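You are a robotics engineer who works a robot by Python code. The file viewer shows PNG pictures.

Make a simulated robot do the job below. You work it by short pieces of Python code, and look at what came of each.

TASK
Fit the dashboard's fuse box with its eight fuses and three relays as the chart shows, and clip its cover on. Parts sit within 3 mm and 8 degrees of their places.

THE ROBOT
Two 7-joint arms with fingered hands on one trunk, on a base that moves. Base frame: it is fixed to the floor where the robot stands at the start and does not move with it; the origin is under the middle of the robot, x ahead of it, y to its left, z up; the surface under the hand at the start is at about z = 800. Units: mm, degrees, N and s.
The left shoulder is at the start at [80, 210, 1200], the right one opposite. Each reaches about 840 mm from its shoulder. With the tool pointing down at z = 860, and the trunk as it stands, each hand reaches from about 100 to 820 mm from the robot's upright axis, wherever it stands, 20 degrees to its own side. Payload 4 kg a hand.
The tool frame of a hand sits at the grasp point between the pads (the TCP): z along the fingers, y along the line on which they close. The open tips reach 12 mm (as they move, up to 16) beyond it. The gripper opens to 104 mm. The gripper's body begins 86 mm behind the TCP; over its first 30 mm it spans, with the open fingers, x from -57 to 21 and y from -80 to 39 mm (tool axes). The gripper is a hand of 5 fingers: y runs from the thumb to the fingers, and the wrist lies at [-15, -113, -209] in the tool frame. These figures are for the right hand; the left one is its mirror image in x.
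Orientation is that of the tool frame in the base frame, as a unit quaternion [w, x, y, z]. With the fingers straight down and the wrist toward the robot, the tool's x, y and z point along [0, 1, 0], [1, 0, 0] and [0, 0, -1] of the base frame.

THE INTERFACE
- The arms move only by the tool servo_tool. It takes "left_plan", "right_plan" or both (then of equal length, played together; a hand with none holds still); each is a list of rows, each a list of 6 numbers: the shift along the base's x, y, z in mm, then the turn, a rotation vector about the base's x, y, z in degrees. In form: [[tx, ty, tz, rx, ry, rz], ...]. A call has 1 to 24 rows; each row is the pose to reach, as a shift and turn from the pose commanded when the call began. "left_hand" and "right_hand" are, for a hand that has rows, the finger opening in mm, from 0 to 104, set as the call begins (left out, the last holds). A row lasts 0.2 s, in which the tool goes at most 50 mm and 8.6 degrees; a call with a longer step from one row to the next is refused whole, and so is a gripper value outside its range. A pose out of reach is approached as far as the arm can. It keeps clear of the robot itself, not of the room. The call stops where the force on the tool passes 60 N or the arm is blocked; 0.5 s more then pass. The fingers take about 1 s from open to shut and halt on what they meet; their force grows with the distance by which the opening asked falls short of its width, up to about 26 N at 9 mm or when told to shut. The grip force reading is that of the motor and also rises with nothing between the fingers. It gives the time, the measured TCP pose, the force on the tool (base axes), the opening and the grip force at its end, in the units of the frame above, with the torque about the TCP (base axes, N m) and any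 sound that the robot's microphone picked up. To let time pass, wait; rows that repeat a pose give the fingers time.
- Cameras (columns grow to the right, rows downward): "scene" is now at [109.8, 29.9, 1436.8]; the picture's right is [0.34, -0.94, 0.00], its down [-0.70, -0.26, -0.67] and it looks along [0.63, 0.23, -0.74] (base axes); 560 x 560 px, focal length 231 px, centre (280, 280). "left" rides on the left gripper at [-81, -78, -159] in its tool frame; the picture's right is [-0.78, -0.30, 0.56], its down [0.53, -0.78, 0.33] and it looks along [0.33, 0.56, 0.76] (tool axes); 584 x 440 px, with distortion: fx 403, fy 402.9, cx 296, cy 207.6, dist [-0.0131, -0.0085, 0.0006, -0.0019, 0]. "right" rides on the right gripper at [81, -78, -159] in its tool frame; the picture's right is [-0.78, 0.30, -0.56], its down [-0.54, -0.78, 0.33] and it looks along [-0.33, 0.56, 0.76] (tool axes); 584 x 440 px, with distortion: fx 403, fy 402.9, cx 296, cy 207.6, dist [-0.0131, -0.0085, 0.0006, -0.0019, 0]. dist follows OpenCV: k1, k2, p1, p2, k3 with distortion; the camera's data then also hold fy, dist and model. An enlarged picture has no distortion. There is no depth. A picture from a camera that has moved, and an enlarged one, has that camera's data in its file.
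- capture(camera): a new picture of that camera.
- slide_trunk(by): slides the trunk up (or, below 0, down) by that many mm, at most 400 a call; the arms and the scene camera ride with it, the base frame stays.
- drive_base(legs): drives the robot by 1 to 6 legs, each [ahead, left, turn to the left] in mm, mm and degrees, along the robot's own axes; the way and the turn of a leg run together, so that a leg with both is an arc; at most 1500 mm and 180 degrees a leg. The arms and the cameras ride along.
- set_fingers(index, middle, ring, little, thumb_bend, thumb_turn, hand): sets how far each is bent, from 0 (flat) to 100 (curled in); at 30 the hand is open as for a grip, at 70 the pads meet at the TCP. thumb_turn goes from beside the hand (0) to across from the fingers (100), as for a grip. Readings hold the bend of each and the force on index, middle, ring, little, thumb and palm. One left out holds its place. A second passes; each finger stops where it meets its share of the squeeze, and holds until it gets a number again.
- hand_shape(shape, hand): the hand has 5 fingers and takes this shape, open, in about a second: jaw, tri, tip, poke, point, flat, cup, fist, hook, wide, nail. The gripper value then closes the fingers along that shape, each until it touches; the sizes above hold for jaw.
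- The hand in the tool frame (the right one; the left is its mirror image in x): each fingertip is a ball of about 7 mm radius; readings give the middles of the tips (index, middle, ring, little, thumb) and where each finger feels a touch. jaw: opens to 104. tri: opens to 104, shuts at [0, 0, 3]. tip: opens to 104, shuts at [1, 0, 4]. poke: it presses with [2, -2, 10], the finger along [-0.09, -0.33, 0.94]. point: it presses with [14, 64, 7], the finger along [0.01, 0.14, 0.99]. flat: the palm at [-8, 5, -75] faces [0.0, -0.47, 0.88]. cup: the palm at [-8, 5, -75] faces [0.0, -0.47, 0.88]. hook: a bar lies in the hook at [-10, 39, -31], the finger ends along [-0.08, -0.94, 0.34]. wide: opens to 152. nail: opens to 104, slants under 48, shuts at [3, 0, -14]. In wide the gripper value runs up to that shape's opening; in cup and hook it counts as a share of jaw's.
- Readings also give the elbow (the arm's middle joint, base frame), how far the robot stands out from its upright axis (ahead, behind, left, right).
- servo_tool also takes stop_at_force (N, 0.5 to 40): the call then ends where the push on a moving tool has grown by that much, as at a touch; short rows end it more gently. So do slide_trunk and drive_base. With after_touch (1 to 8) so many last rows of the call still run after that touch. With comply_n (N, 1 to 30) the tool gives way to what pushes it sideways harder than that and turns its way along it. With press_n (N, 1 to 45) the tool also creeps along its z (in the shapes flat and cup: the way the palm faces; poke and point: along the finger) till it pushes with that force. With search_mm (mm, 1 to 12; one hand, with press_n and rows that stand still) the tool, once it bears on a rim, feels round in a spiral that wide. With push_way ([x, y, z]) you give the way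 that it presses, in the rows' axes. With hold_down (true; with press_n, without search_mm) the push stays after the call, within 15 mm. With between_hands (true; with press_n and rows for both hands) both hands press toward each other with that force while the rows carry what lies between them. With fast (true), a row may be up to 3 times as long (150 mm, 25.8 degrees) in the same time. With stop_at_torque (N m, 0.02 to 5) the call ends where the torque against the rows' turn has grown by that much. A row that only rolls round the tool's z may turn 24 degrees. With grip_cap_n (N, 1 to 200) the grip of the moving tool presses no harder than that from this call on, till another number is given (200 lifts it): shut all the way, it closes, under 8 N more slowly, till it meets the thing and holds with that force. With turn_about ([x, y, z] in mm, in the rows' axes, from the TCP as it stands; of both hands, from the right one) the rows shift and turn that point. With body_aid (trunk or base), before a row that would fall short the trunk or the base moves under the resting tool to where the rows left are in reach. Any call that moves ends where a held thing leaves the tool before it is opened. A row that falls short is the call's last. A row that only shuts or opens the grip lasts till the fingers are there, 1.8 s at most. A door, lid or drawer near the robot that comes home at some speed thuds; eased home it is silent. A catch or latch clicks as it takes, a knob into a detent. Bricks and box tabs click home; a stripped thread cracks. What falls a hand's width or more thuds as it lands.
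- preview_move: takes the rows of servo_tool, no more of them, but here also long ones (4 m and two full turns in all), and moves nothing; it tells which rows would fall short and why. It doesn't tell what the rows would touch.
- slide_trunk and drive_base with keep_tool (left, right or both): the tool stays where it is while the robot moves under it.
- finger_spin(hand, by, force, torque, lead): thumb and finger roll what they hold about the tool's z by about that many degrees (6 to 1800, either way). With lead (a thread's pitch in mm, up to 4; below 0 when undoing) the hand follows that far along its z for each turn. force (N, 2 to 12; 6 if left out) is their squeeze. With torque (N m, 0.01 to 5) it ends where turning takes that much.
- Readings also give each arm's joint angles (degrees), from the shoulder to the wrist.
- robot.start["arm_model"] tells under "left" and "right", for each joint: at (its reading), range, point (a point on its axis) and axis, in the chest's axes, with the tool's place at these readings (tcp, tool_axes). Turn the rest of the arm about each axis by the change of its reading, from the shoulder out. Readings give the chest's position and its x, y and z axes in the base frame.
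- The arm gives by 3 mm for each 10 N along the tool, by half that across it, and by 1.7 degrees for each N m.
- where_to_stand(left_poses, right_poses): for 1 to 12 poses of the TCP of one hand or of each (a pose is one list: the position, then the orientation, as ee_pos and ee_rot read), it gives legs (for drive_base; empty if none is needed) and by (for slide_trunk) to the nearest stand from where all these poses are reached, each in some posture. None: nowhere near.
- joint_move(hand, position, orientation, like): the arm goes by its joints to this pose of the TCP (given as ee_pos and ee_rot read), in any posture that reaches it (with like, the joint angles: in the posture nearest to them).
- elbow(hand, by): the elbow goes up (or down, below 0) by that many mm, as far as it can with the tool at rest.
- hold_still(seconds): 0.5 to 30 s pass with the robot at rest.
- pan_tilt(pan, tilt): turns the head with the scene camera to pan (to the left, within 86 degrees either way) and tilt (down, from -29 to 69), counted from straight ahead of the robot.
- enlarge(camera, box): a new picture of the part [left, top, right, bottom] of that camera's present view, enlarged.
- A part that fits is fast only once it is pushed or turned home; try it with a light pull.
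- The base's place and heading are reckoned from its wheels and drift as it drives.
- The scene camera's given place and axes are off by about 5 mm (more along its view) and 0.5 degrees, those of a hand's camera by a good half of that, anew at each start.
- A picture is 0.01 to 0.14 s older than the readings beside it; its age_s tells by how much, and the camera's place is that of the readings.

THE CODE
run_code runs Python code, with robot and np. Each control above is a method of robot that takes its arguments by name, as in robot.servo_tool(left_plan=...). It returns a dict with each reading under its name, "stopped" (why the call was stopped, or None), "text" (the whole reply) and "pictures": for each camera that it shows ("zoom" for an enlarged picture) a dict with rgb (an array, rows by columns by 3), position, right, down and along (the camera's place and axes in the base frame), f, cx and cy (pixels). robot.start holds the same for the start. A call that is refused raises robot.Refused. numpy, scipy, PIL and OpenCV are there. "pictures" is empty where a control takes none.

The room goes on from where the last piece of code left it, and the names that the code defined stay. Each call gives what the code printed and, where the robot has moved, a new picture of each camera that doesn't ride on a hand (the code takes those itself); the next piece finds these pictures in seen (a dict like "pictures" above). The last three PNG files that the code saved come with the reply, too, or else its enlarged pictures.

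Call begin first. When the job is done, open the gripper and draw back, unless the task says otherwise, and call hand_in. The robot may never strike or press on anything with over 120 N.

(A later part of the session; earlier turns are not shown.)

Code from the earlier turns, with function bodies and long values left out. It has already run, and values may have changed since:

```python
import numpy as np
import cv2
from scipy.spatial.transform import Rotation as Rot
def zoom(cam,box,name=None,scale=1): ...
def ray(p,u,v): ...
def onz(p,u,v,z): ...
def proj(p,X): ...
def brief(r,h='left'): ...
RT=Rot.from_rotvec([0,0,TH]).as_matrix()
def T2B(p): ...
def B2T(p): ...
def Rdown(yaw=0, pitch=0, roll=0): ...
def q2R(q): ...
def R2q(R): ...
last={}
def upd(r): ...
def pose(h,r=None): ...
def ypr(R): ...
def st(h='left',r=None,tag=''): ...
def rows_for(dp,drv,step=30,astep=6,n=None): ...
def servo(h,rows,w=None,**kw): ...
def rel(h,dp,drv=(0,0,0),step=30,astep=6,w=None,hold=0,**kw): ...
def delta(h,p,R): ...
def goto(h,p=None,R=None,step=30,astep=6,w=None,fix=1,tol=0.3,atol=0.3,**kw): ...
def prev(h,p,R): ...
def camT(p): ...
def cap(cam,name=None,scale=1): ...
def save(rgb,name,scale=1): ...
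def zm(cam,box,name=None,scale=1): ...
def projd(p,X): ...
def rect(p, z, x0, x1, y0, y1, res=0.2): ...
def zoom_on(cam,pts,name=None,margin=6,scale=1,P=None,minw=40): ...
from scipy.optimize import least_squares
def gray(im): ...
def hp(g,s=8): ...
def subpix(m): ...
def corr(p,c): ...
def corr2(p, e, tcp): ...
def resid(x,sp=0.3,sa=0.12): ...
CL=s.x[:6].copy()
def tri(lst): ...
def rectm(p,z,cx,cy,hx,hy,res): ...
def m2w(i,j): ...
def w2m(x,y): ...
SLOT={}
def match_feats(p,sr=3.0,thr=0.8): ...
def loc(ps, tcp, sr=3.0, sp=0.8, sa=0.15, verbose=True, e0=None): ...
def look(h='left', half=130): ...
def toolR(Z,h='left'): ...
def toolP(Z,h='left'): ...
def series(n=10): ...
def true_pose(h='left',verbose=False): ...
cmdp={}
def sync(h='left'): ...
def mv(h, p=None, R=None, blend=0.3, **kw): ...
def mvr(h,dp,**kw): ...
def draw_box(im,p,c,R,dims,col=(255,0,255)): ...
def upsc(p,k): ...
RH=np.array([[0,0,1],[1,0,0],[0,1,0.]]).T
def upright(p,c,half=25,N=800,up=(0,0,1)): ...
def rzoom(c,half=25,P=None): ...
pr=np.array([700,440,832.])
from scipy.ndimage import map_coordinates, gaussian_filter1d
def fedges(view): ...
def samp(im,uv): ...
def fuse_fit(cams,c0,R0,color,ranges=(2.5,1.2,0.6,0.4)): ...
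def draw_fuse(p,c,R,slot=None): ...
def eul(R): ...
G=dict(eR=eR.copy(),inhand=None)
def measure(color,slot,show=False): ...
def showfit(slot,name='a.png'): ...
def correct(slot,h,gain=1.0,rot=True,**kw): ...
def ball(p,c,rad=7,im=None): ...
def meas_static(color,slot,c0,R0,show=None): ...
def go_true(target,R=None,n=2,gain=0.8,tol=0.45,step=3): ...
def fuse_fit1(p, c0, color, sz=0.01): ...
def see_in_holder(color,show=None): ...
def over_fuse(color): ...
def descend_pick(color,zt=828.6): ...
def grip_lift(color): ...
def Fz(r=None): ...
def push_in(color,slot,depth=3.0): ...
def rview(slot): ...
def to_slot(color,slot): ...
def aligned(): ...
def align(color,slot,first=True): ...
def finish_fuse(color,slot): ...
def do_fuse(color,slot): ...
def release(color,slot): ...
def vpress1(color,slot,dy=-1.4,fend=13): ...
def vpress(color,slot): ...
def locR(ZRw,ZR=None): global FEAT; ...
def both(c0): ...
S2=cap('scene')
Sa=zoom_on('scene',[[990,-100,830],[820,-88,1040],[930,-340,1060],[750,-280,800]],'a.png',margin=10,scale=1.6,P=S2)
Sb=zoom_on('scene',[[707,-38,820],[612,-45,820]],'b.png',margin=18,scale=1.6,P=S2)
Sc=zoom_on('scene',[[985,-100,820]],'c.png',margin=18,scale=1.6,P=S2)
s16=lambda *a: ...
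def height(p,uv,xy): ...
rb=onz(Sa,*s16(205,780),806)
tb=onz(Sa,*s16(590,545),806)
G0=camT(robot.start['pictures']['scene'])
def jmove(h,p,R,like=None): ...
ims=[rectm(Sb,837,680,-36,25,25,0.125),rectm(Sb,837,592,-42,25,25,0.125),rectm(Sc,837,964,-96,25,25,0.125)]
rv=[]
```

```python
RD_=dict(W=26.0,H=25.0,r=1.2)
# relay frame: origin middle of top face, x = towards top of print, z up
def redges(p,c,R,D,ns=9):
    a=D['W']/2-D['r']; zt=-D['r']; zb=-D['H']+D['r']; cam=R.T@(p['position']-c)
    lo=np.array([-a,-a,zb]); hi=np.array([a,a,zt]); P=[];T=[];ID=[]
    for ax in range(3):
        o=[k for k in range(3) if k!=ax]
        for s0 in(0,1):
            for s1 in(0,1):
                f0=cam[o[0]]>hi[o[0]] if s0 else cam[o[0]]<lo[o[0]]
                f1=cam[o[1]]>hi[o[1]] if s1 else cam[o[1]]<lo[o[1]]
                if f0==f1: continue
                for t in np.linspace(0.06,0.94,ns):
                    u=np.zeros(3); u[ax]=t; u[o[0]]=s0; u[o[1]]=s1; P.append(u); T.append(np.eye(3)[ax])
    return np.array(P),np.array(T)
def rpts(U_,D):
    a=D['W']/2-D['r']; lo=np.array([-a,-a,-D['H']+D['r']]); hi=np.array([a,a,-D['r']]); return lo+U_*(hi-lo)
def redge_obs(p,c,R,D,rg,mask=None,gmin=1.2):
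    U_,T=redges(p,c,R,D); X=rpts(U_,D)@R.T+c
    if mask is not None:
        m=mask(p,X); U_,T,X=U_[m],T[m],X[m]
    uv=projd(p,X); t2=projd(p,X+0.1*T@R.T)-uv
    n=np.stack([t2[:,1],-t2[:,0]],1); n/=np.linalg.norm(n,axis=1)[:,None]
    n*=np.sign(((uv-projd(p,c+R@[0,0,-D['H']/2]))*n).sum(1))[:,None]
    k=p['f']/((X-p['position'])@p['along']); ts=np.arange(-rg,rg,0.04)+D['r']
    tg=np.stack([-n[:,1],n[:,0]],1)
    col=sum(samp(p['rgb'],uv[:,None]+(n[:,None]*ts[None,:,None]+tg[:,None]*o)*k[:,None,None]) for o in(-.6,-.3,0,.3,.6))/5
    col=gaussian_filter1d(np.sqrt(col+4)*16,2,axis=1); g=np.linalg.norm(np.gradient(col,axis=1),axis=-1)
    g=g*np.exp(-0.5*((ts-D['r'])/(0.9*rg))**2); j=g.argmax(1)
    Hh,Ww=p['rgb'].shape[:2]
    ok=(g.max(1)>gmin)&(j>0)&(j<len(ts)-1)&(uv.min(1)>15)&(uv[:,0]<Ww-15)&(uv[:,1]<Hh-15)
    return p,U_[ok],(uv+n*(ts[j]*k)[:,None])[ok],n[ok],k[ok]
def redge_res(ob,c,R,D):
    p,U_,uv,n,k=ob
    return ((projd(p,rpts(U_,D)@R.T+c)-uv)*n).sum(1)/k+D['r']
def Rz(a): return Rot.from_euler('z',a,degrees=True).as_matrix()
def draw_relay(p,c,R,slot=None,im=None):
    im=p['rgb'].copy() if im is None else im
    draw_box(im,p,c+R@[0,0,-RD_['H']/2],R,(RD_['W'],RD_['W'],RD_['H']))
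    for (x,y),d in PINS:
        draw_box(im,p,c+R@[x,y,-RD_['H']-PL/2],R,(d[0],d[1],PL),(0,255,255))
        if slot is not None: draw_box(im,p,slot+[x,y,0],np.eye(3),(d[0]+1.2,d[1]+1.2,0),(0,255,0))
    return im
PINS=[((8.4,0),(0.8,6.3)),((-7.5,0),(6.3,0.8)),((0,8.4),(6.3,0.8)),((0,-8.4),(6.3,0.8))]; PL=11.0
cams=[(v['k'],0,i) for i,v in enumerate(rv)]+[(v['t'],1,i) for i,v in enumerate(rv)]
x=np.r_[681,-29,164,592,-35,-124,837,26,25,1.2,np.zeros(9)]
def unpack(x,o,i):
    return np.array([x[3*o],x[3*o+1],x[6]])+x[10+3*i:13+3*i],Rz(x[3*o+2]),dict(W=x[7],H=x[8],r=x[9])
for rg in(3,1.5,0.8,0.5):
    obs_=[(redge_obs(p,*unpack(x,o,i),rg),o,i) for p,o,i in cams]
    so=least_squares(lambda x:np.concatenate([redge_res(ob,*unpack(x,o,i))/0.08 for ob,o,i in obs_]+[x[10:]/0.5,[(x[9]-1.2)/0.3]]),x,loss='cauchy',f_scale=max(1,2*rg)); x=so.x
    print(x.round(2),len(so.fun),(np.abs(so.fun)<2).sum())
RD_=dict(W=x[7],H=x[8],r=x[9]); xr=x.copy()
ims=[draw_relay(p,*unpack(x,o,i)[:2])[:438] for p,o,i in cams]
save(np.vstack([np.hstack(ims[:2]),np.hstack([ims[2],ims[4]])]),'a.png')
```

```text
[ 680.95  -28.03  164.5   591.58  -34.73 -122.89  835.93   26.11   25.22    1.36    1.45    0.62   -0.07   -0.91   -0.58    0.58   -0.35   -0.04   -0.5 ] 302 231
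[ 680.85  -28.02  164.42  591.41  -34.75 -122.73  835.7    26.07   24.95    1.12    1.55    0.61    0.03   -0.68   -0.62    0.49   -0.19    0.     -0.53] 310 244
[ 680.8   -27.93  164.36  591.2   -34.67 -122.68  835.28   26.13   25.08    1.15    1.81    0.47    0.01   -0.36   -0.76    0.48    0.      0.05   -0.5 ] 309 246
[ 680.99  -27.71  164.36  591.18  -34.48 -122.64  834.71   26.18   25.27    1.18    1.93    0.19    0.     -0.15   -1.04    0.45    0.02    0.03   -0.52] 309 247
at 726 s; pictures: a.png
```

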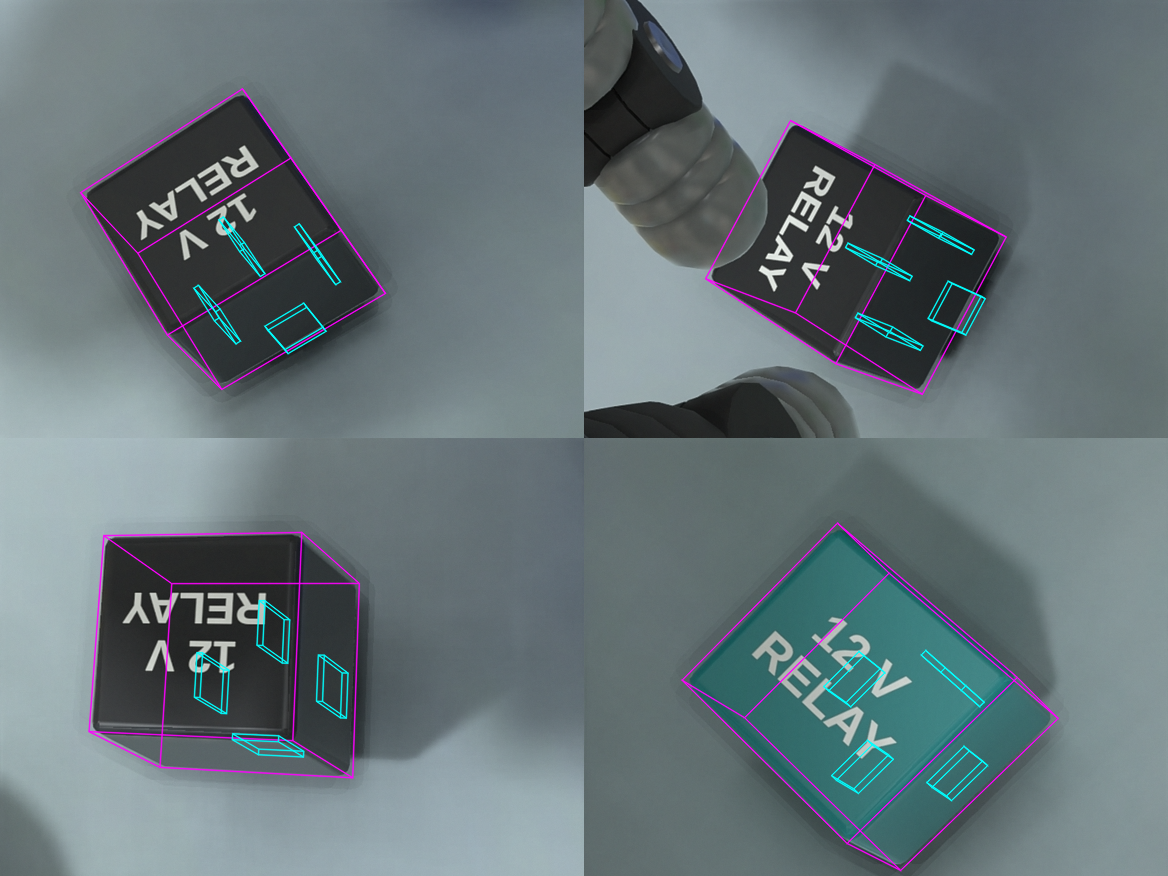

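```python
RD_=dict(W=26.0,H=25.0,r=1.2)
def finger_mask(pt,Rt,ft=None):
    ft=np.array(last['left_fingertips']) if ft is None else ft
    balls=[]
    for tip,dy,rr in((ft[0],0.35,8.5),(ft[4],-0.55,9.5)):
        for s_ in np.arange(0,70,4.): balls.append((pt+Rt@(tip+[0,dy*s_,-s_]),rr+(0.12*s_ if dy<0 else 0.04*s_)))
    C=np.array([b[0] for b in balls]); rad=np.array([b[1] for b in balls])
    def mask(p,X):
        d=X-p['position']; L=np.linalg.norm(d,axis=1); d/=L[:,None]
        t=(C-p['position'])@d.T; dist=np.sqrt(np.maximum(((C-p['position'])**2).sum(1)[:,None]-t**2,0))
        return ~((dist<rad[:,None])&(t<L[None,:]+2)).any(0)
    return mask
def relay_stand(p,c0,yaw0,mask=None,rgs=(4,2,0.8,0.5)):
    x=np.r_[c0[:2],yaw0]
    un=lambda x:(np.r_[x[:2],c0[2]],Rz(x[2]),RD_)
    for rg in rgs:
        ob=redge_obs(p,*un(x),rg,mask)
        so=least_squares(lambda x:redge_res(ob,*un(x))/0.08,x,loss='cauchy',f_scale=max(1.5,3*rg)); x=so.x
    return np.r_[x[:2],c0[2]],x[2],(len(so.fun),int((np.abs(so.fun)<3).sum()))
def see_relay(c0,yaw0,show=None,rgs=(4,2,0.8,0.5)):
    Z=upsc(corr(zoom_on('left',[np.asarray(c0)-[0,0,10]],margin=60),CL),1.4); pt=toolP(Z); Rt=toolR(Z)
    c,yaw,q=relay_stand(Z,np.asarray(c0,float),yaw0,finger_mask(pt,Rt),rgs)
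    pm=pose('left')[0]; d=c-pt
    print(' relay',c.round(1),round(yaw,1),q,'tcp',pt.round(1),pm.round(1),'in tool',(Rt.T@d).round(1))
    if show: save(draw_relay(Z,c,Rz(yaw)),show)
    return c,yaw,d,(pt[2]+pm[2])/2
def descend_relay(c0,yaw0,psi,zt=831.5):
    R=Rdown(psi); off=-R@np.array([0,-0.8,0])
    mv('left',np.r_[c0[:2],865]+off,R,step=8); upd(robot.hold_still(seconds=0.5))
    c,yaw,d,z=see_relay(c0,yaw0,'a.png')
    rel('left',[d[0]+off[0],d[1]+off[1],848-z],step=4)
    c,yaw,d,z=see_relay(c,yaw,rgs=(2.5,1.2,0.6))
    r=rel('left',[0.8*(d[0]+off[0]),0.8*(d[1]+off[1]),zt-z],step=2,stop_at_force=3)
    for k in range(3):
        c,yaw,d,z=see_relay(c,yaw,'b.png',rgs=(2.5,1.2,0.6))
        ex=np.r_[d[:2]+off[:2],zt-z]
        if np.abs(ex).max()<0.9: break
        rel('left',ex*0.8,step=1,stop_at_force=3)
    st(); sync('left'); print(last['left_fingertips']); return c,yaw
TEAL=np.array([591.4,-34.7,836.])
mv('left',[600,-30,915],Rdown(-122.7),step=20,w=42); st(); print(last['left_joint angles'],B2T(last['left_elbow']))
c,yaw=descend_relay(TEAL,-122.7,-122.7)
```

```text
t=731 left p [600.6 -29.3 915.9] ypr [-123.1    0.     0. ] F [-0.3  0.1 -0.6] M [ 0.02 -0.01  0.  ] w 40.6 gf 0.0 ff [0.0, 0.0, 0.0, 0.0, 0.1, 0.0] stop: None 
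[-4.5, 65.5, -62.2, 59.7, 88.6, -84.4, -67.0] [ 517.13607291  310.56664678 1064.        ]
 relay [591.6 -37.3 836. ] -122.5 (44, 37) tcp [590.9 -35.4 866.3] [590.9 -34.6 864.3] in tool [ 1.6  1.3 30.3]
 relay [591.9 -37.2 836. ] -122.5 (46, 46) tcp [592.1 -39.  846.7] [591.8 -38.7 846.1] in tool [-1.  -1.4 10.7]
 relay [591.6 -37.2 836. ] -122.5 (54, 47) tcp [591.6 -37.  832.8] [591.5 -36.1 832.2] in tool [ 0.1  0.1 -3.2]
 relay [590.8 -36.2 836. ] -122.3 (54, 54) tcp [591.1 -37.7 830.5] [591.4 -37.9 831.2] in tool [-1.1 -1.1 -5.5]
 t=737 left p [591.4 -37.9 831.2] ypr [-122.6    0.1   -0.2] F [-0.8  0.1  0.1] M [0.03 0.01 0.04] w 40.6 gf 0.1 ff [0.1, 0.0, 0.0, 0.1, 0.1, 0.0] stop: None 
[[-0.3, 27.6, 4.1], [8.8, -3.9, -47.1], [25.0, -6.5, -54.8], [36.8, -8.2, -60.6], [0.2, -29.1, 2.8]]
at 737 s; pictures: scene, a.png, b.png
```

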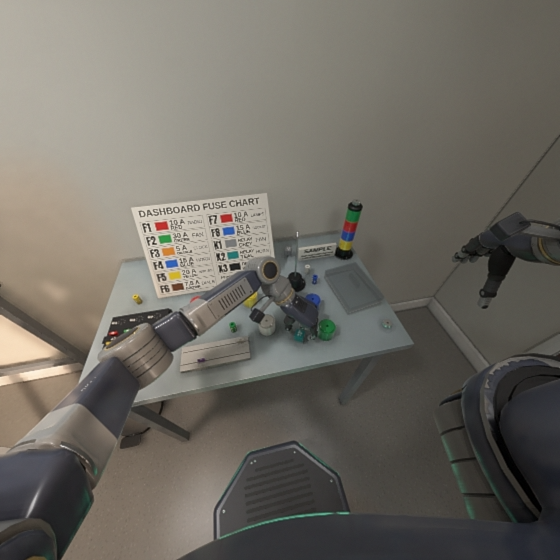

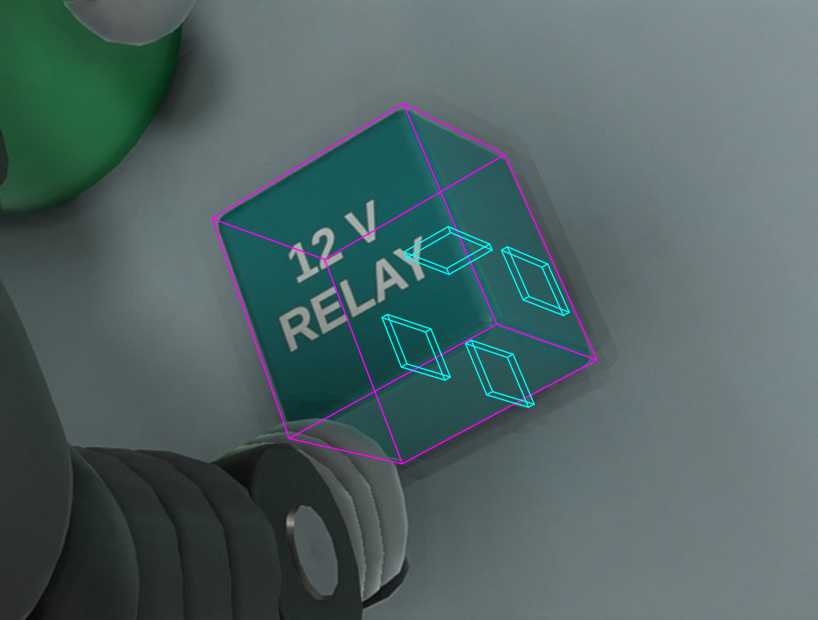

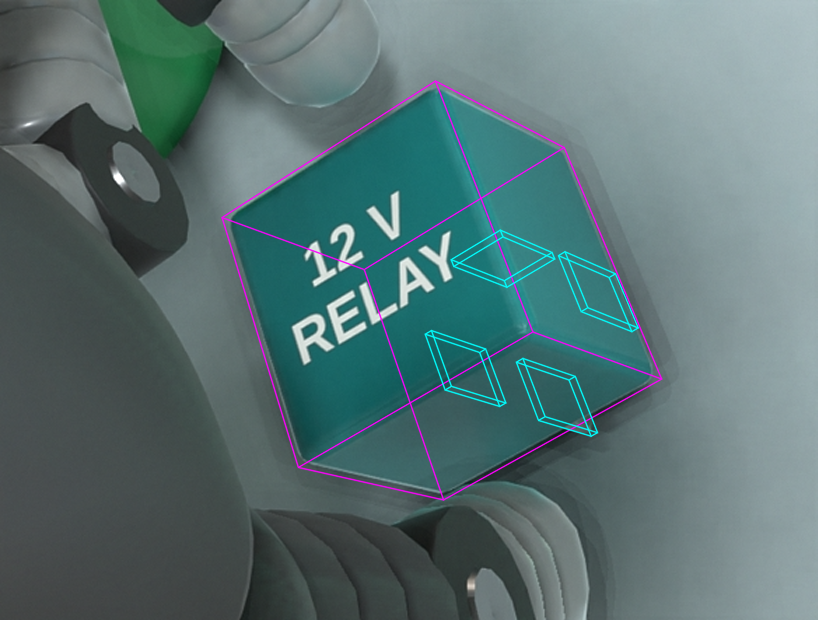

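```python
def grip_relay():
    r=servo('left',[[0]*6]*9,0,grip_cap_n=6); st(); print(r['left_fingertips'][0],r['left_fingertips'][4],r.get('left_touch'))
    r=servo('left',[[0]*6]*3,0,grip_cap_n=9); st()
    ff=r['left_finger forces']
    if min(ff[0],ff[4])<3 or abs(r['left_force'][2])>5: print('BAD GRIP'); return False
    r=rel('left',[0,0,12],step=3); sync('left')
    r=mv('left',[cmdp['left'][0][0],cmdp['left'][0][1],910],step=10); st()
    ff=r['left_finger forces']
    return min(ff[0],ff[4])>3
ok=grip_relay(); print(ok)
if ok:
    mv('left',[660,250,915],Rdown(-40),step=20,astep=5); mv('left',[746,435,905],Rdown(0),step=20,astep=5); st()
    sync('right'); mv('right',[500,-100,1050],Rdown(),step=30)
    mv('right',[520,80,980],RH,step=30); mv('right',[580,200,935],RH,step=25); st('right'); print(last['right_joint angles'])
    mv('left',[746.5,435,873],Rdown(0),step=6); upd(robot.hold_still(seconds=0.8)); st()
    P=cap('right','a.png',1.6); save(look('left',130)['rgb'],'b.png',1.6)
```

```text
t=740 left p [590.7 -38.2 829.3] ypr [-122.6    0.1   -0.2] F [0.9 1.4 0. ] M [-0.03 -0.01 -0.04] w 23.0 gf 5.8 ff [5.1, 0.0, 0.0, 0.0, 5.2, 0.0] stop: None 
[0.6, 18.2, 3.8] [0.0, -17.7, 3.1] [[-0.4, 13.6, 4.2], None, None, None, [0.6, -12.4, 2.9]]
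 t=740 left p [590.7 -38.2 829.3] ypr [-122.6    0.1   -0.2] F [-0.2 -0.4 -0.2] M [-0.01 -0.04 -0.04] w 21.6 gf 9.0 ff [7.7, 0.0, 0.1, 0.0, 7.7, 0.1] stop: None 
 t=743 left p [591.5 -38.  908.5] ypr [-122.6    0.1   -0.1] F [0.6 0.1 0. ] M [0.   0.01 0.  ] w 22.8 gf 8.6 ff [8.6, 0.0, 0.0, 0.0, 8.6, 0.0] stop: None 
True
 t=750 left p [745.4 435.5 905.5] ypr [ 0.2 -0.4 -0.1] F [-0.4 -0.7 -1.1] M [ 0.   -0.02 -0.01] w 22.7 gf 8.8 ff [7.8, 0.0, 0.1, 0.0, 7.8, 0.0] stop: None 
 t=758 right p [579.  198.1 933.6] ypr [-0.1 -0.  89.9] F [-0.5  0.1 -0.3] M [-0.04  0.03 -0.02] w 103.5 gf 0.1 ff [0.1, 0.0, 0.0, 0.1, 0.0, 0.0] stop: None 
[79.4, 21.1, -123.7, 97.3, 136.7, -9.2, -29.8]
 t=761 left p [745.4 435.6 872.7] ypr [ 0.   0.3 -0. ] F [-0.3 -0.4 -0.3] M [ 0.02 -0.02  0.  ] w 22.7 gf 9.0 ff [7.8, 0.0, 0.1, 0.0, 7.8, 0.0] stop: None
at 761 s; pictures: scene, a.png, b.png
```

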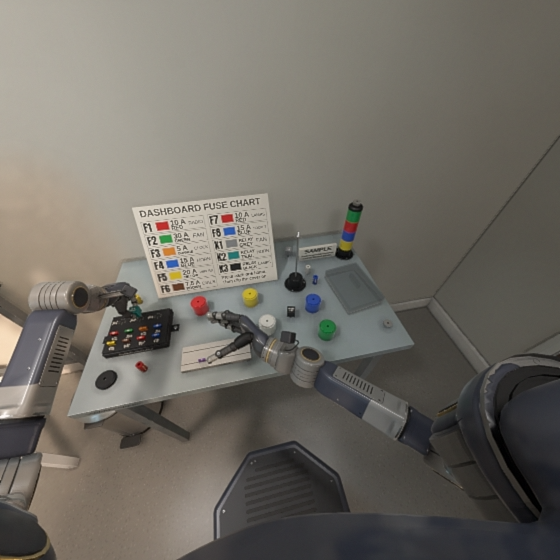

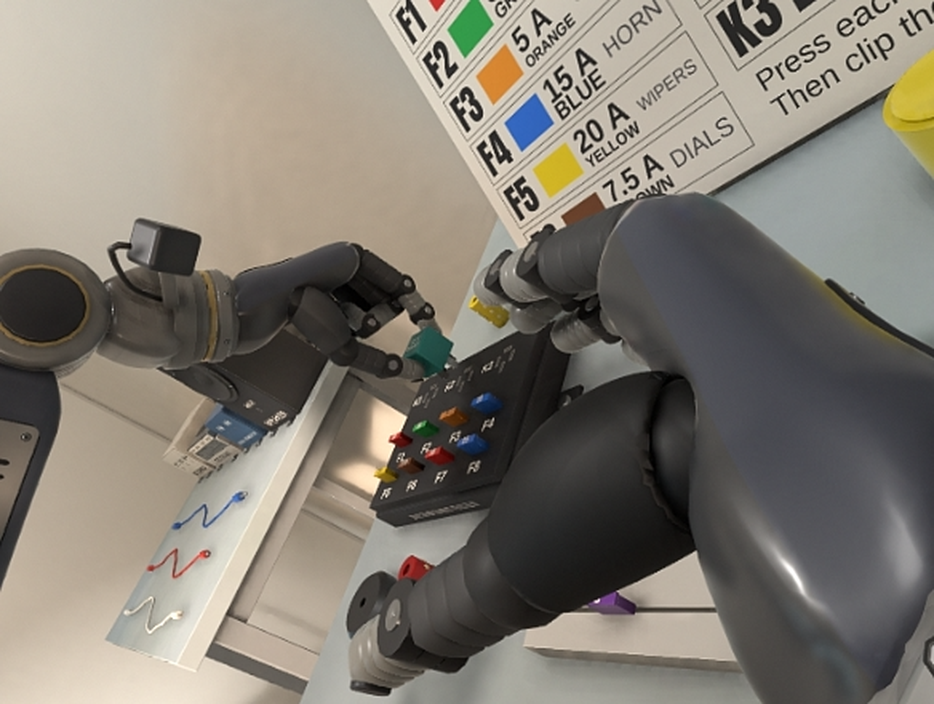

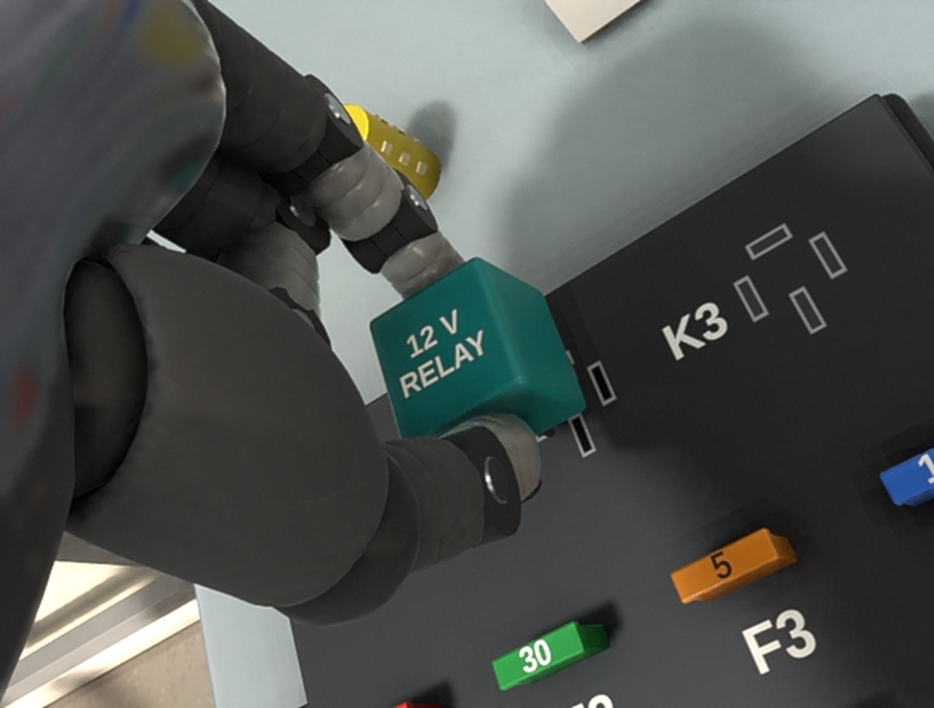

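```python
def face_img(p,c,R,hx,hy,res,x0=0,y0=0):
    xs=x0+hx-np.arange(int(round(2*hx/res))+1)*res; ys=y0+hy-np.arange(int(round(2*hy/res))+1)*res
    X,Y=np.meshgrid(xs,ys,indexing='ij'); uv=(projd(p,np.stack([X,Y,0*X],-1)@R.T+c)-.5).astype(np.float32)
    return cv2.remap(p['rgb'],uv[...,0],uv[...,1],cv2.INTER_CUBIC)
def lab_g(im): 
    g=im.min(2).astype(np.float32); return cv2.GaussianBlur(g,(0,0),1.5)
labs=[face_img(p,*unpack(xr,o,i)[:2],13,13,0.1) for p,o,i in (cams[0],cams[2],cams[3],cams[4])]
LAB=np.mean([ (lambda g:(g-np.median(g))/(np.percentile(g[40:220,40:220],97)-np.median(g)))(lab_g(l)) for l in labs],0).astype(np.float32)
LP=[(3,3.3,3,3.3),(3,-3.7,3,2.8),(-3,5.8,3,3.8),(-3,0,3,3.5),(-3,-5.8,3,3.8)]
def label_obs(p,c,R,sr,mask=None):
    out=[]
    for x,y,hx,hy in LP:
        if mask is not None and not mask(p,np.array([[x+a*hx,y+b*hy,0] for a in(-1,1) for b in(-1,1)])@R.T+c).all(): continue
        i,j=int(round((13-x)/.1)),int(round((13-y)/.1)); hi,hj=int(round(hx*10)),int(round(hy*10)); S=int(sr*10)
        g=lab_g(face_img(p,c,R,(hi+S)*.1,(hj+S)*.1,.1,x,y))
        a,b,mx=subpix(cv2.matchTemplate(g,LAB[i-hi:i+hi+1,j-hj:j+hj+1],cv2.TM_CCOEFF_NORMED))
        if mx>0.7 and .5<a<2*S-.5 and .5<b<2*S-.5: out.append((np.array([x,y,0.]),projd(p,R@[x-(a-S)*.1,y-(b-S)*.1,0]+c)))
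    return p,out
def relay_fit(cams_,c0,R0,mask,ranges=(2.5,1.2,0.6,0.4)):
    c,R=np.array(c0,float),R0.copy()
    for rg in ranges:
        eo=[redge_obs(p,c,R,RD_,rg,mask,gmin=0.7) for p in cams_]; lo=[label_obs(p,c,R,min(3,rg*1.5+.4),mask) for p in cams_]
        def f(x):
            R2=Rot.from_rotvec(np.radians(x[3:])).as_matrix()@R; c2=c+x[:3]
            o=[redge_res(ob,c2,R2,RD_)/0.08 for ob in eo]
            for p,ms in lo:
                k=p['f']/((c-p['position'])@p['along'])
                o+=[(projd(p,R2@X+c2)-uv)/k/0.05 for X,uv in ms]
            return np.concatenate(o+[x[:3]/3,x[3:]/(3*rg)])
        so=least_squares(f,np.zeros(6),loss='cauchy',f_scale=max(1.2,3*rg))
        c=c+so.x[:3]; R=Rot.from_rotvec(np.radians(so.x[3:])).as_matrix()@R
    return c,R,([len(o[1]) for o in eo],[len(o[1]) for o in lo],int((np.abs(so.fun)<2).sum()),len(so.fun))
def bothK(c0):
    Zw=look('left',150); p=toolP(Zw); Zn=look('left',62); Zx=corr(zm('left',[290,215,584,436]),CL)
    ps=[Zw,Zn,Zx]
    e=loc(ps,p,verbose=G.get('verb',False),sp=1.5,sa=0.12,sr=G.get('sr',3))
    Zn=corr2(Zn,e,p); pt=toolP(Zn); Rt=toolR(Zn)
    P=cap('right'); ZRw=rzoom([705,440,832],75,P); ZR=rzoom(c0,36,P)
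    e2=locR(ZRw,ZR)
    return upsc(Zn,1.4),upright(corr2(ZR,e2,pr),c0,36),pt,Rt
def rmeasure(slot,show=None,static=False):
    if static: c0,R0=G['c'],G['Rf']
    else:
        p,R=pose('left'); c0=p+R@G['inhand'][0]
    Zl,U,pt,Rt=bothK(c0-[0,0,16])
    if not static: c0,R0=pt+Rt@G['inhand'][0],Rt@G['inhand'][1]
    c,Rf,q=relay_fit([Zl,U],c0,R0,finger_mask(pt,Rt))
    G['inhand']=(Rt.T@(c-pt),Rt.T@Rf); tip=c+Rf@[0,0,-25-PL]-SLOT[slot]
    G.update(c=c,Rf=Rf,pt=pt,Rt=Rt,tip=tip,q=q,Zl=Zl,U=U)
    print(' tip',tip.round(2),'eul',eul(Rf).round(1),q,'inhand',G['inhand'][0].round(1),'tcp',pt.round(1),'F',B2T(last['left_force']).round(1))
    if show: rshow(slot,show)
def rshow(slot,name='a.png'):
    a=draw_relay(G['U'],G['c'],G['Rf'],SLOT[slot]); b=draw_relay(G['Zl'],G['c'],G['Rf'],SLOT[slot])
    save(np.hstack([cv2.resize(a,(620,620),interpolation=cv2.INTER_AREA),cv2.resize(b[:620,100:720],(620,620))]),name)
G['inhand']=(np.array([-0.5,-0.3,-6.]),Rdown().T.copy()); G['verb']=True
rmeasure('K2'); rmeasure('K2','a.png'); save(G['U']['rgb'],'b.png'); G['verb']=False
```

```text
loc n 19 e [-0.3   0.   -1.18 -0.04 -0.02  0.  ] rms 0.007
 tip [-0.34 -0.21 13.13] eul [0.3 1.8 0.5] ([40, 40], [5, 5], 79, 106) inhand [-0.6  1.1 -8.4] tcp [745.9 434.9 872.7] F [-0.3 -0.4 -0.3]
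loc n 19 e [-0.3   0.   -1.17 -0.05 -0.02  0.  ] rms 0.007
 tip [-0.35 -0.27 13.16] eul [0.5 1.8 0.5] ([40, 40], [5, 5], 82, 106) inhand [-0.6  1.1 -8.4] tcp [745.9 434.9 872.7] F [-0.3 -0.4 -0.3]
at 761 s; pictures: a.png, b.png
```

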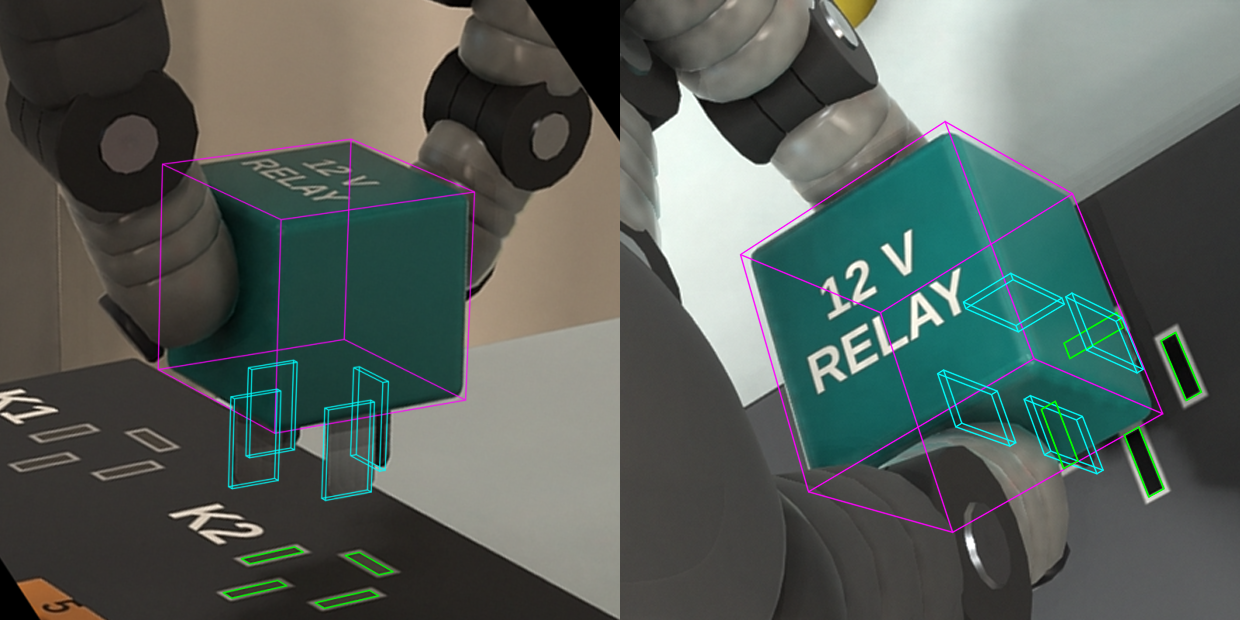

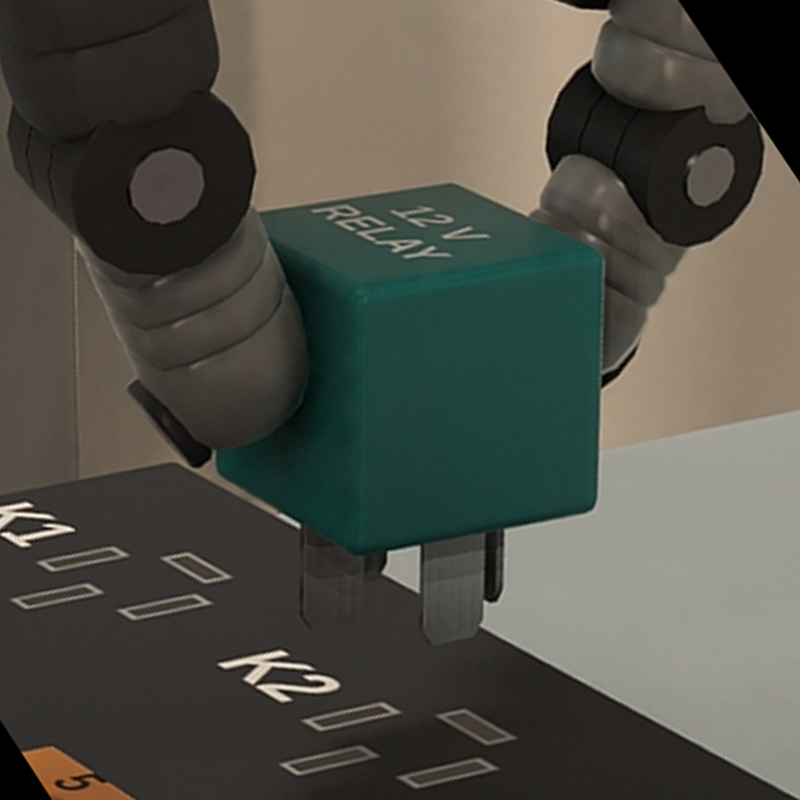

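```python
POFF=np.array([-0.2,0,0])
def rcorrect(slot,h,gain=1.0,rot=True):
    G['tip']=G['tip']-POFF; r=correct(slot,h,gain,rot); return r
def raligned():
    t=G['tip']-POFF; e=np.abs(eul(G['Rf']))
    return abs(t[0])<0.35 and abs(t[1])<0.35 and t[2]<2.0 and e.max()<1.2
def ralign(slot,first=True):
    if first: rcorrect(slot,4.0); rmeasure(slot)
    for k in range(16):
        if raligned(): return True
        rcorrect(slot,1.1,0.55,rot=np.abs(eul(G['Rf'])).max()>0.7); rmeasure(slot)
    return raligned()
if ralign('K2'):
    r=rel('left',[0,0,-(G['tip'][2]+2.0)],step=0.75,stop_at_force=4); rmeasure('K2')
    r=rel('left',[0,0,-2],step=0.7); rmeasure('K2')
rshow('K2'); save(G['U']['rgb'],'b.png')
```

```text
tip [ 0.16 -0.88  4.65] eul [ 0.1  0.3 -0. ] ([40, 40], [5, 5], 77, 106) inhand [-0.6  1.1 -8.5] tcp [745.8 434.5 864.1] F [-0.6  0.9  0.5]
 tip [ 0.11 -0.42  0.99] eul [-0.   0.1 -0.2] ([40, 40], [5, 5], 77, 106) inhand [-0.6  1.1 -8.5] tcp [745.6 435.1 860.5] F [0.8 0.7 0. ]
 tip [0.2  0.1  0.79] eul [ 0.6 -0.1 -0.2] ([39, 40], [5, 5], 77, 105) inhand [-0.8  1.1 -8.4] tcp [745.5 435.7 860.4] F [0.7 0.1 0.6]
 tip [0.38 0.22 0.83] eul [ 0.9 -0.3 -0.2] ([39, 41], [5, 5], 73, 106) inhand [-0.9  1.2 -8.3] tcp [745.6 436.  860.5] F [-0.3  0.7 -0.6]
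 tip [-0.01 -0.8   1.82] eul [ 0.2 -0.4  0.1] ([39, 41], [5, 5], 75, 106) inhand [-0.9  1.2 -8.3] tcp [745.1 434.8 861.5] F [-0.1  0.  -1. ]
 tip [0.14 0.34 0.8 ] eul [-0.1 -0.5  0.2] ([39, 41], [5, 5], 74, 106) inhand [-0.8  1.2 -8.2] tcp [745.2 435.9 860.6] F [ 0.8 -0.4  0.2]
 tip [-0.67 -0.32 -2.06] eul [ 0.1 -0.4 -1.4] ([39, 41], [5, 5], 75, 106) inhand [-0.7  1.2 -8.5] tcp [744.5 436.1 857.4] F [-0.9 -0.   1.2]
 tip [-0.63 -0.31 -2.45] eul [-0.3  0.  -3.4] ([38, 41], [5, 5], 75, 105) inhand [-0.2  1.2 -8.6] tcp [744.8 436.9 856.9] F [-0.5 -0.3  3. ]
at 767 s; pictures: scene, a.png, b.png
```

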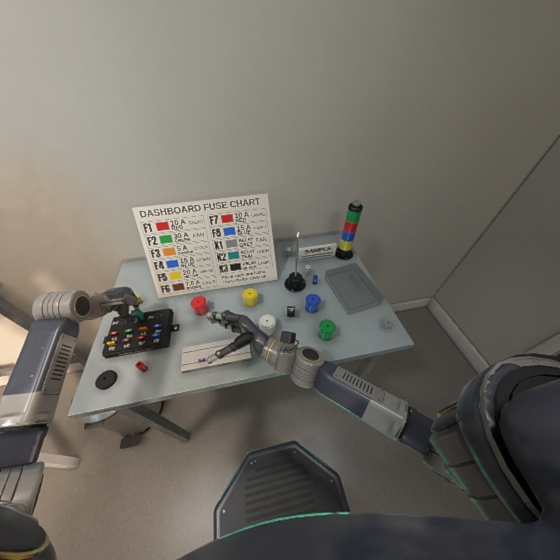

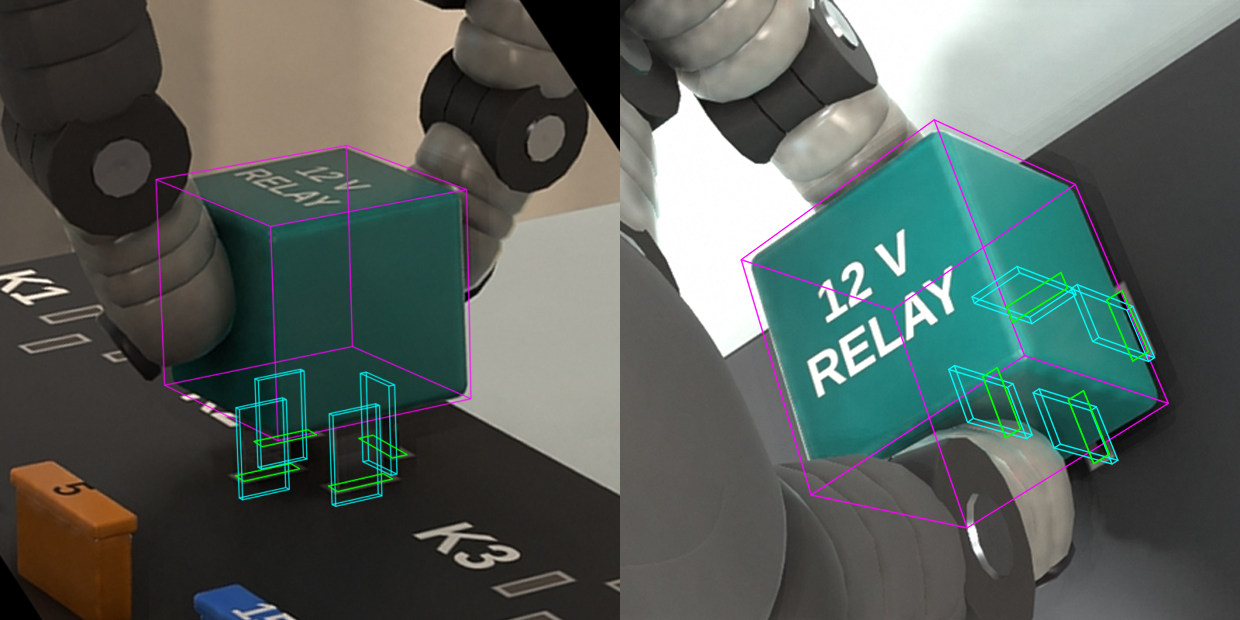

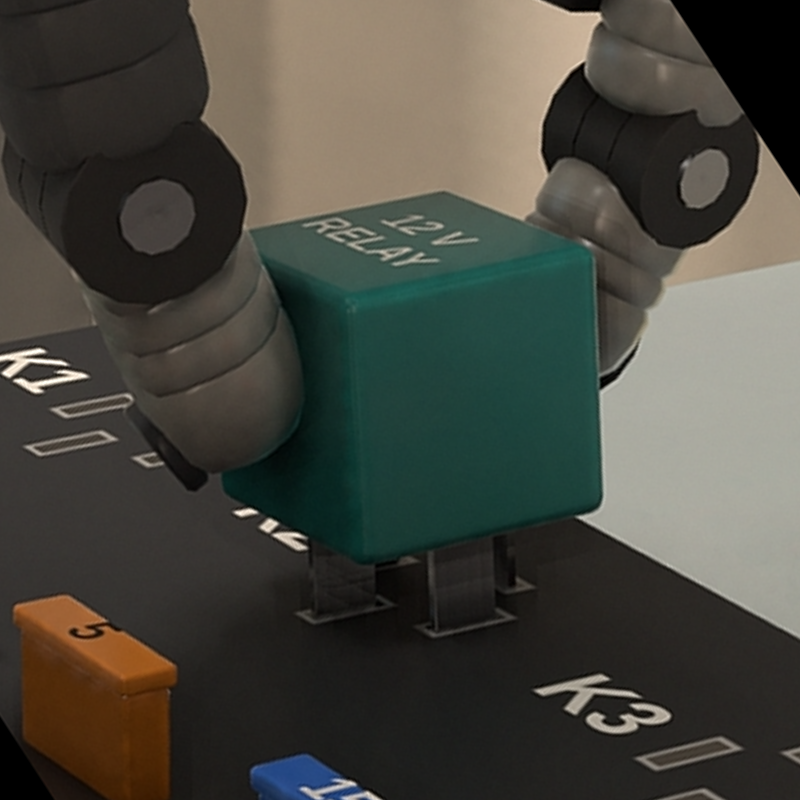

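```python
def rpush(slot,n=8,fmax=20,goal=-9.5):
    for k in range(n):
        e=eul(G['Rf']); t=G['tip']
        if np.abs(e).max()>8 or Fz()>fmax or t[2]<goal or G['pt'][2]<847: break
        lat=[np.clip(-0.3*e[1],-1.2,1.2),np.clip(0.3*e[2],-1.2,1.2)]
        r=rel('left',[lat[0],lat[1],-2.2],step=0.7); rmeasure(slot)
        if r['stopped']: break
    st()
rel('left',[0,-1.4,0]); rmeasure('K2')
servo('left',[[0]*6]*3,0,grip_cap_n=18); rmeasure('K2')
rpush('K2',9)
rshow('K2'); save(G['U']['rgb'],'b.png')
```

```text
tip [-0.72 -0.51 -2.64] eul [-0.1  0.5 -2.7] ([39, 41], [5, 5], 77, 106) inhand [-0.4  1.1 -8.7] tcp [745.  436.4 856.6] F [-0.7 -0.5  3.1]
 tip [-0.63 -0.43 -2.83] eul [-0.1  1.2 -2.7] ([39, 41], [5, 5], 73, 106) inhand [-0.3  1.6 -8.9] tcp [745.1 436.5 856.2] F [-2.3 -0.6  3.2]
 tip [-0.5  -0.22 -3.37] eul [-0.5  0.2  0. ] ([40, 40], [5, 5], 83, 106) inhand [-0.5  1.7 -9. ] tcp [744.5 435.2 855.6] F [0.  0.4 5.3]
 tip [-0.43 -0.08 -4.3 ] eul [-0.6  0.6  0.6] ([40, 40], [5, 5], 85, 106) inhand [-0.5  1.7 -9.1] tcp [744.8 434.9 854.5] F [-2.5  0.8  7.7]
 tip [-0.41 -0.09 -4.95] eul [-0.7  0.4  0.5] ([40, 40], [5, 5], 82, 106) inhand [-0.5  1.8 -9.2] tcp [744.6 434.9 853.8] F [-0.7  1.6  7.7]
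 tip [-0.43 -0.14 -5.61] eul [-0.7  0.8 -0.5] ([40, 40], [5, 5], 80, 106) inhand [-0.4  1.9 -9.5] tcp [744.8 435.4 852.9] F [-2.5 -0.  11.1]
 tip [-0.4  -0.1  -5.92] eul [-0.6  0.3  0.5] ([40, 40], [5, 5], 86, 106) inhand [-0.4  1.9 -9.7] tcp [744.5 434.8 852.3] F [-1.9  1.2 13.3]
 tip [-0.35 -0.08 -6.55] eul [-0.7  0.8 -0.3] ([40, 40], [5, 4], 81, 104) inhand [ -0.3   2.  -10. ] tcp [744.8 435.3 851.4] F [-1.9 -0.  15.1]
 tip [-0.4  -0.06 -6.92] eul [-0.8  0.9 -0.6] ([40, 39], [5, 3], 80, 101) inhand [ -0.3   2.2 -10.4] tcp [744.7 435.5 850.6] F [-2.  -1.4 17.3]
 tip [-0.37 -0.07 -7.39] eul [-0.7  1.2 -0. ] ([41, 40], [5, 4], 84, 105) inhand [ -0.2   2.2 -11. ] tcp [745.  435.1 849.6] F [-1.8  1.5 19.6]
 tip [ -0.43  -0.07 -11.35] eul [-0.7  1.  -0.1] ([41, 41], [5, 5], 86, 108) inhand [ -0.1   2.2 -11.7] tcp [744.8 434.9 844.9] F [-0.2  1.7 17.5]
 t=777 left p [745.1 434.1 846.1] ypr [-1.3 -2.3  0. ] F [-0.2  1.7 17.5] M [-0.03 -0.    0.03] w 22.1 gf 18.5 ff [19.3, 0.1, 0.0, 0.1, 19.8, 0.0] stop: None
at 777 s; pictures: scene, a.png, b.png
```

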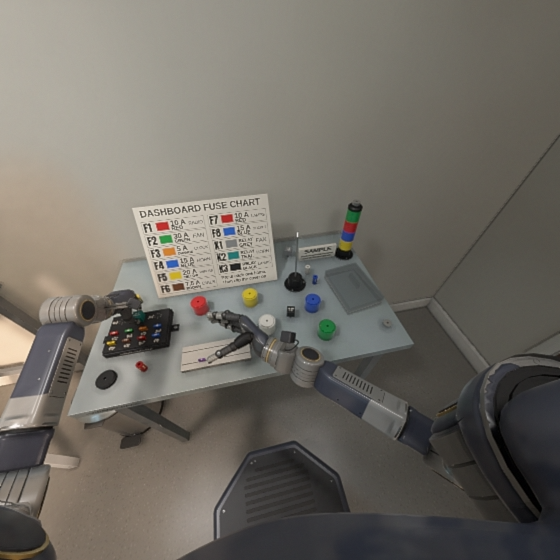

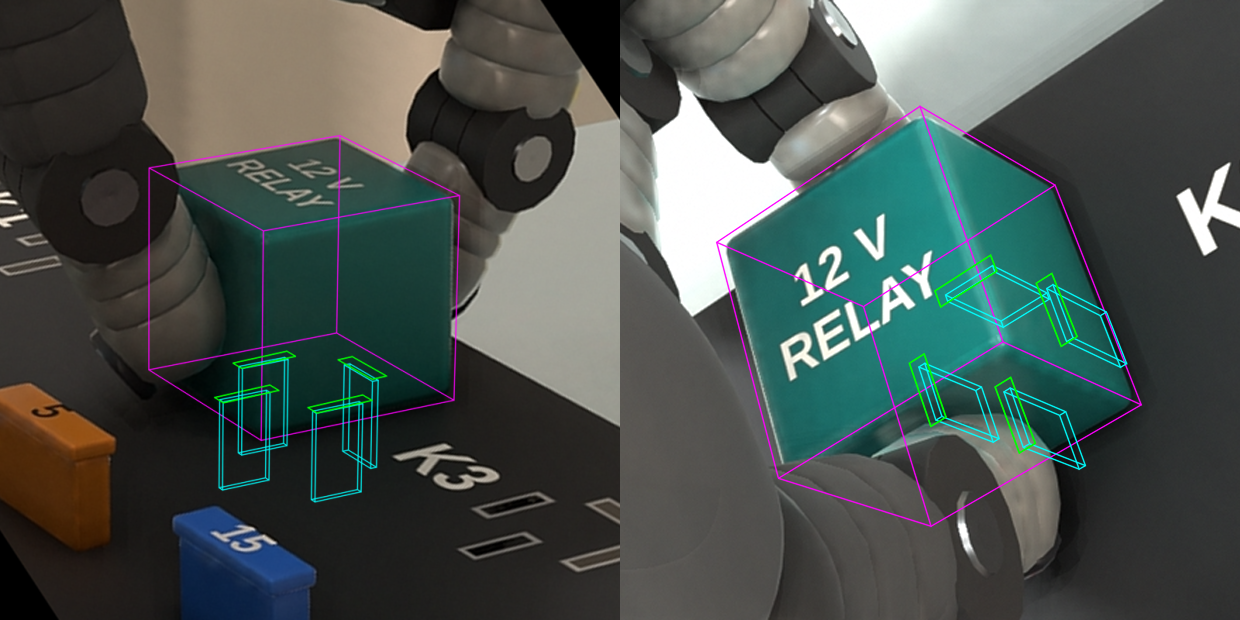

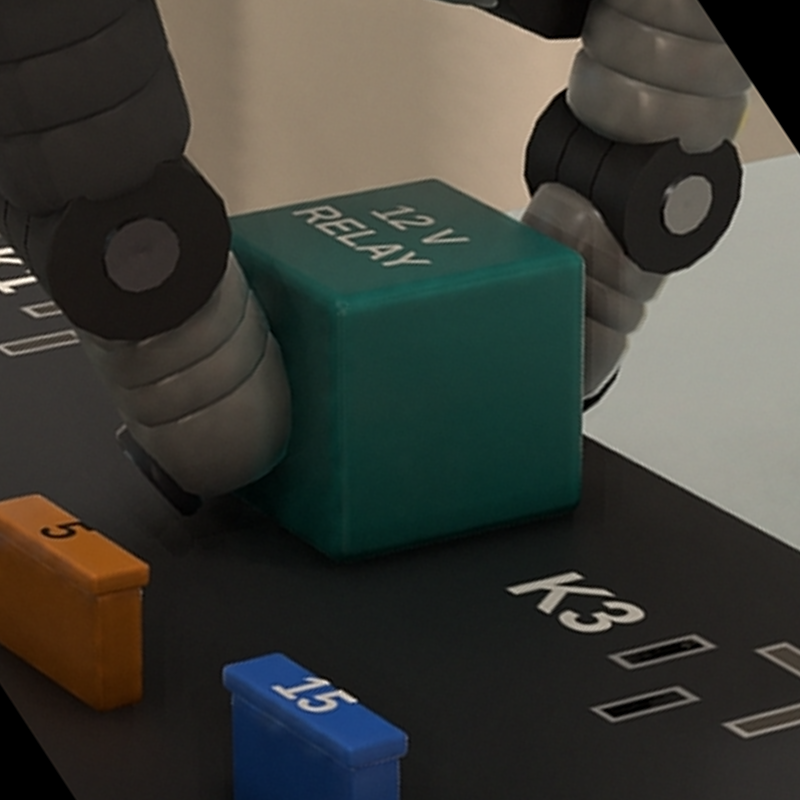

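```python
def rrelease(slot):
    f=max(0,Fz()-3)
    if f>0: rel('left',[0,0,min(4,0.35*f)],step=1)
    r=servo('left',[[0]*6]*5,35,grip_cap_n=12); st()
    rel('left',[0,0,G['c'][2]+19-G['pt'][2]+2],step=3); sync('left')
    rmeasure(slot,static=True)
def rpress(slot,fend=24):
    r=servo('left',[[0]*6]*12,0,grip_cap_n=7)
    ft=np.array(last['left_fingertips']); mid=(ft[0]+ft[4])/2; s_=SLOT[slot]; print(ft[0],ft[4])
    rmeasure(slot,static=True)
    tgt=np.array([s_[0]-mid[1]+0.5,s_[1]-mid[0]-0.5,G['c'][2]+12.5])
    rel('left',tgt-G['pt'],Rot.from_matrix(Rdown(0,1.5)@G['Rt'].T).as_rotvec(degrees=True),step=3,astep=2); rmeasure(slot,static=True)
    for k in range(14):
        r=rel('left',[0,0,-2.5],step=0.8); rmeasure(slot,static=True)
        if r['stopped'] or Fz()>fend+5 or np.abs(eul(G['Rf'])).max()>6: break
        if G['tip'][2]<-11 and Fz()>fend: break
    print(r['text'].split('\n')[-1],r.get('left_touch'))
    rel('left',[0,0,26],step=3); servo('left',[[0]*6]*4,35); sync('left'); rmeasure(slot,'a.png',static=True)
rrelease('K2'); rpress('K2')
```

```text
t=780 left p [745.1 434.4 846.4] ypr [-1.1 -1.9 -0.1] F [-0.7 -0.6 -0.8] M [-0.03 -0.02 -0.02] w 35.8 gf 0.0 ff [0.0, 0.0, 0.0, 0.0, 0.0, 0.0] stop: None 
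 tip [ -0.12   0.03 -11.46] eul [-1.2  0.6 -0. ] ([43, 54], [5, 3], 94, 119) inhand [-0.1  2.2 16.6] tcp [743.9 435.1 873.1] F [-0.4  0.1 -0.2]
[-2.   3.7  4.1] [ 0.2 -5.9  2.8]
 tip [ -0.15  -0.29 -11.42] eul [-2.1  0.8 -1.2] ([35, 52], [0, 4], 84, 101) inhand [ 0.5  2.5 16.4] tcp [743.7 434.9 872.9] F [0.1 0.2 0.7]
 tip [ -0.05  -0.13 -11.26] eul [-2.1  0.4 -0.5] ([33, 43], [0, 1], 66, 84) inhand [ 0.1 -0.2 12.4] tcp [747.  434.9 869.1] F [ 0.3  0.  -0.1]
 tip [ -0.08  -0.45 -11.01] eul [-2.3  0.2 -1.3] ([33, 41], [0, 0], 62, 80) inhand [ 0.6 -1.   9.7] tcp [747.6 434.6 866.7] F [-0.7  0.   1.1]
 tip [ -0.06  -0.44 -11.03] eul [-2.3  0.2 -1.3] ([33, 41], [0, 0], 66, 80) inhand [ 0.3 -1.   9.6] tcp [747.6 434.9 866.6] F [-0.5 -0.3  6.4]
 tip [ -0.05  -0.41 -10.98] eul [-2.2  0.  -1.1] ([32, 41], [0, 0], 61, 79) inhand [ 0.3 -1.   9.5] tcp [747.5 434.8 866.5] F [-1.2 -0.5  9.8]
 tip [ -0.05  -0.4  -11.55] eul [-2.1  0.5 -1.9] ([32, 41], [0, 0], 66, 79) inhand [ 1.3 -1.2 10.3] tcp [748.  434.4 866.7] F [-2.6 -0.  15.3]
 tip [ -0.03  -0.49 -10.94] eul [-1.9 -0.1 -1.4] ([33, 41], [0, 0], 67, 80) inhand [ 0.8 -1.8  9.8] tcp [748.3 434.5 866.8] F [-1.6 -1.1 18.1]
 tip [ -0.14  -0.52 -11.09] eul [-2.2  0.4 -1.7] ([33, 41], [0, 0], 65, 80) inhand [ 2.  -0.7  9.9] tcp [747.3 433.4 866.8] F [-1.5 -0.8 21. ]
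 tip [ -0.06  -0.53 -11.05] eul [-2.   0.1 -1.7] ([31, 40], [0, 0], 64, 77) inhand [ 2.1 -1.   9.6] tcp [747.4 433.3 866.5] F [-4.3 -0.3 26.3]
head pan, tilt: [-12.1, 47.9] [None, None, None, None, [-0.4, -7.9, 10.0]]
 tip [ -0.07   0.07 -11.6 ] eul [-1.2  0.6 -0.3] ([42, 54], [5, 2], 93, 116) inhand [ 0.6  0.1 19.6] tcp [747.  434.6 876. ] F [-0.3 -0.2  0.2]
at 810 s; pictures: scene, a.png
```

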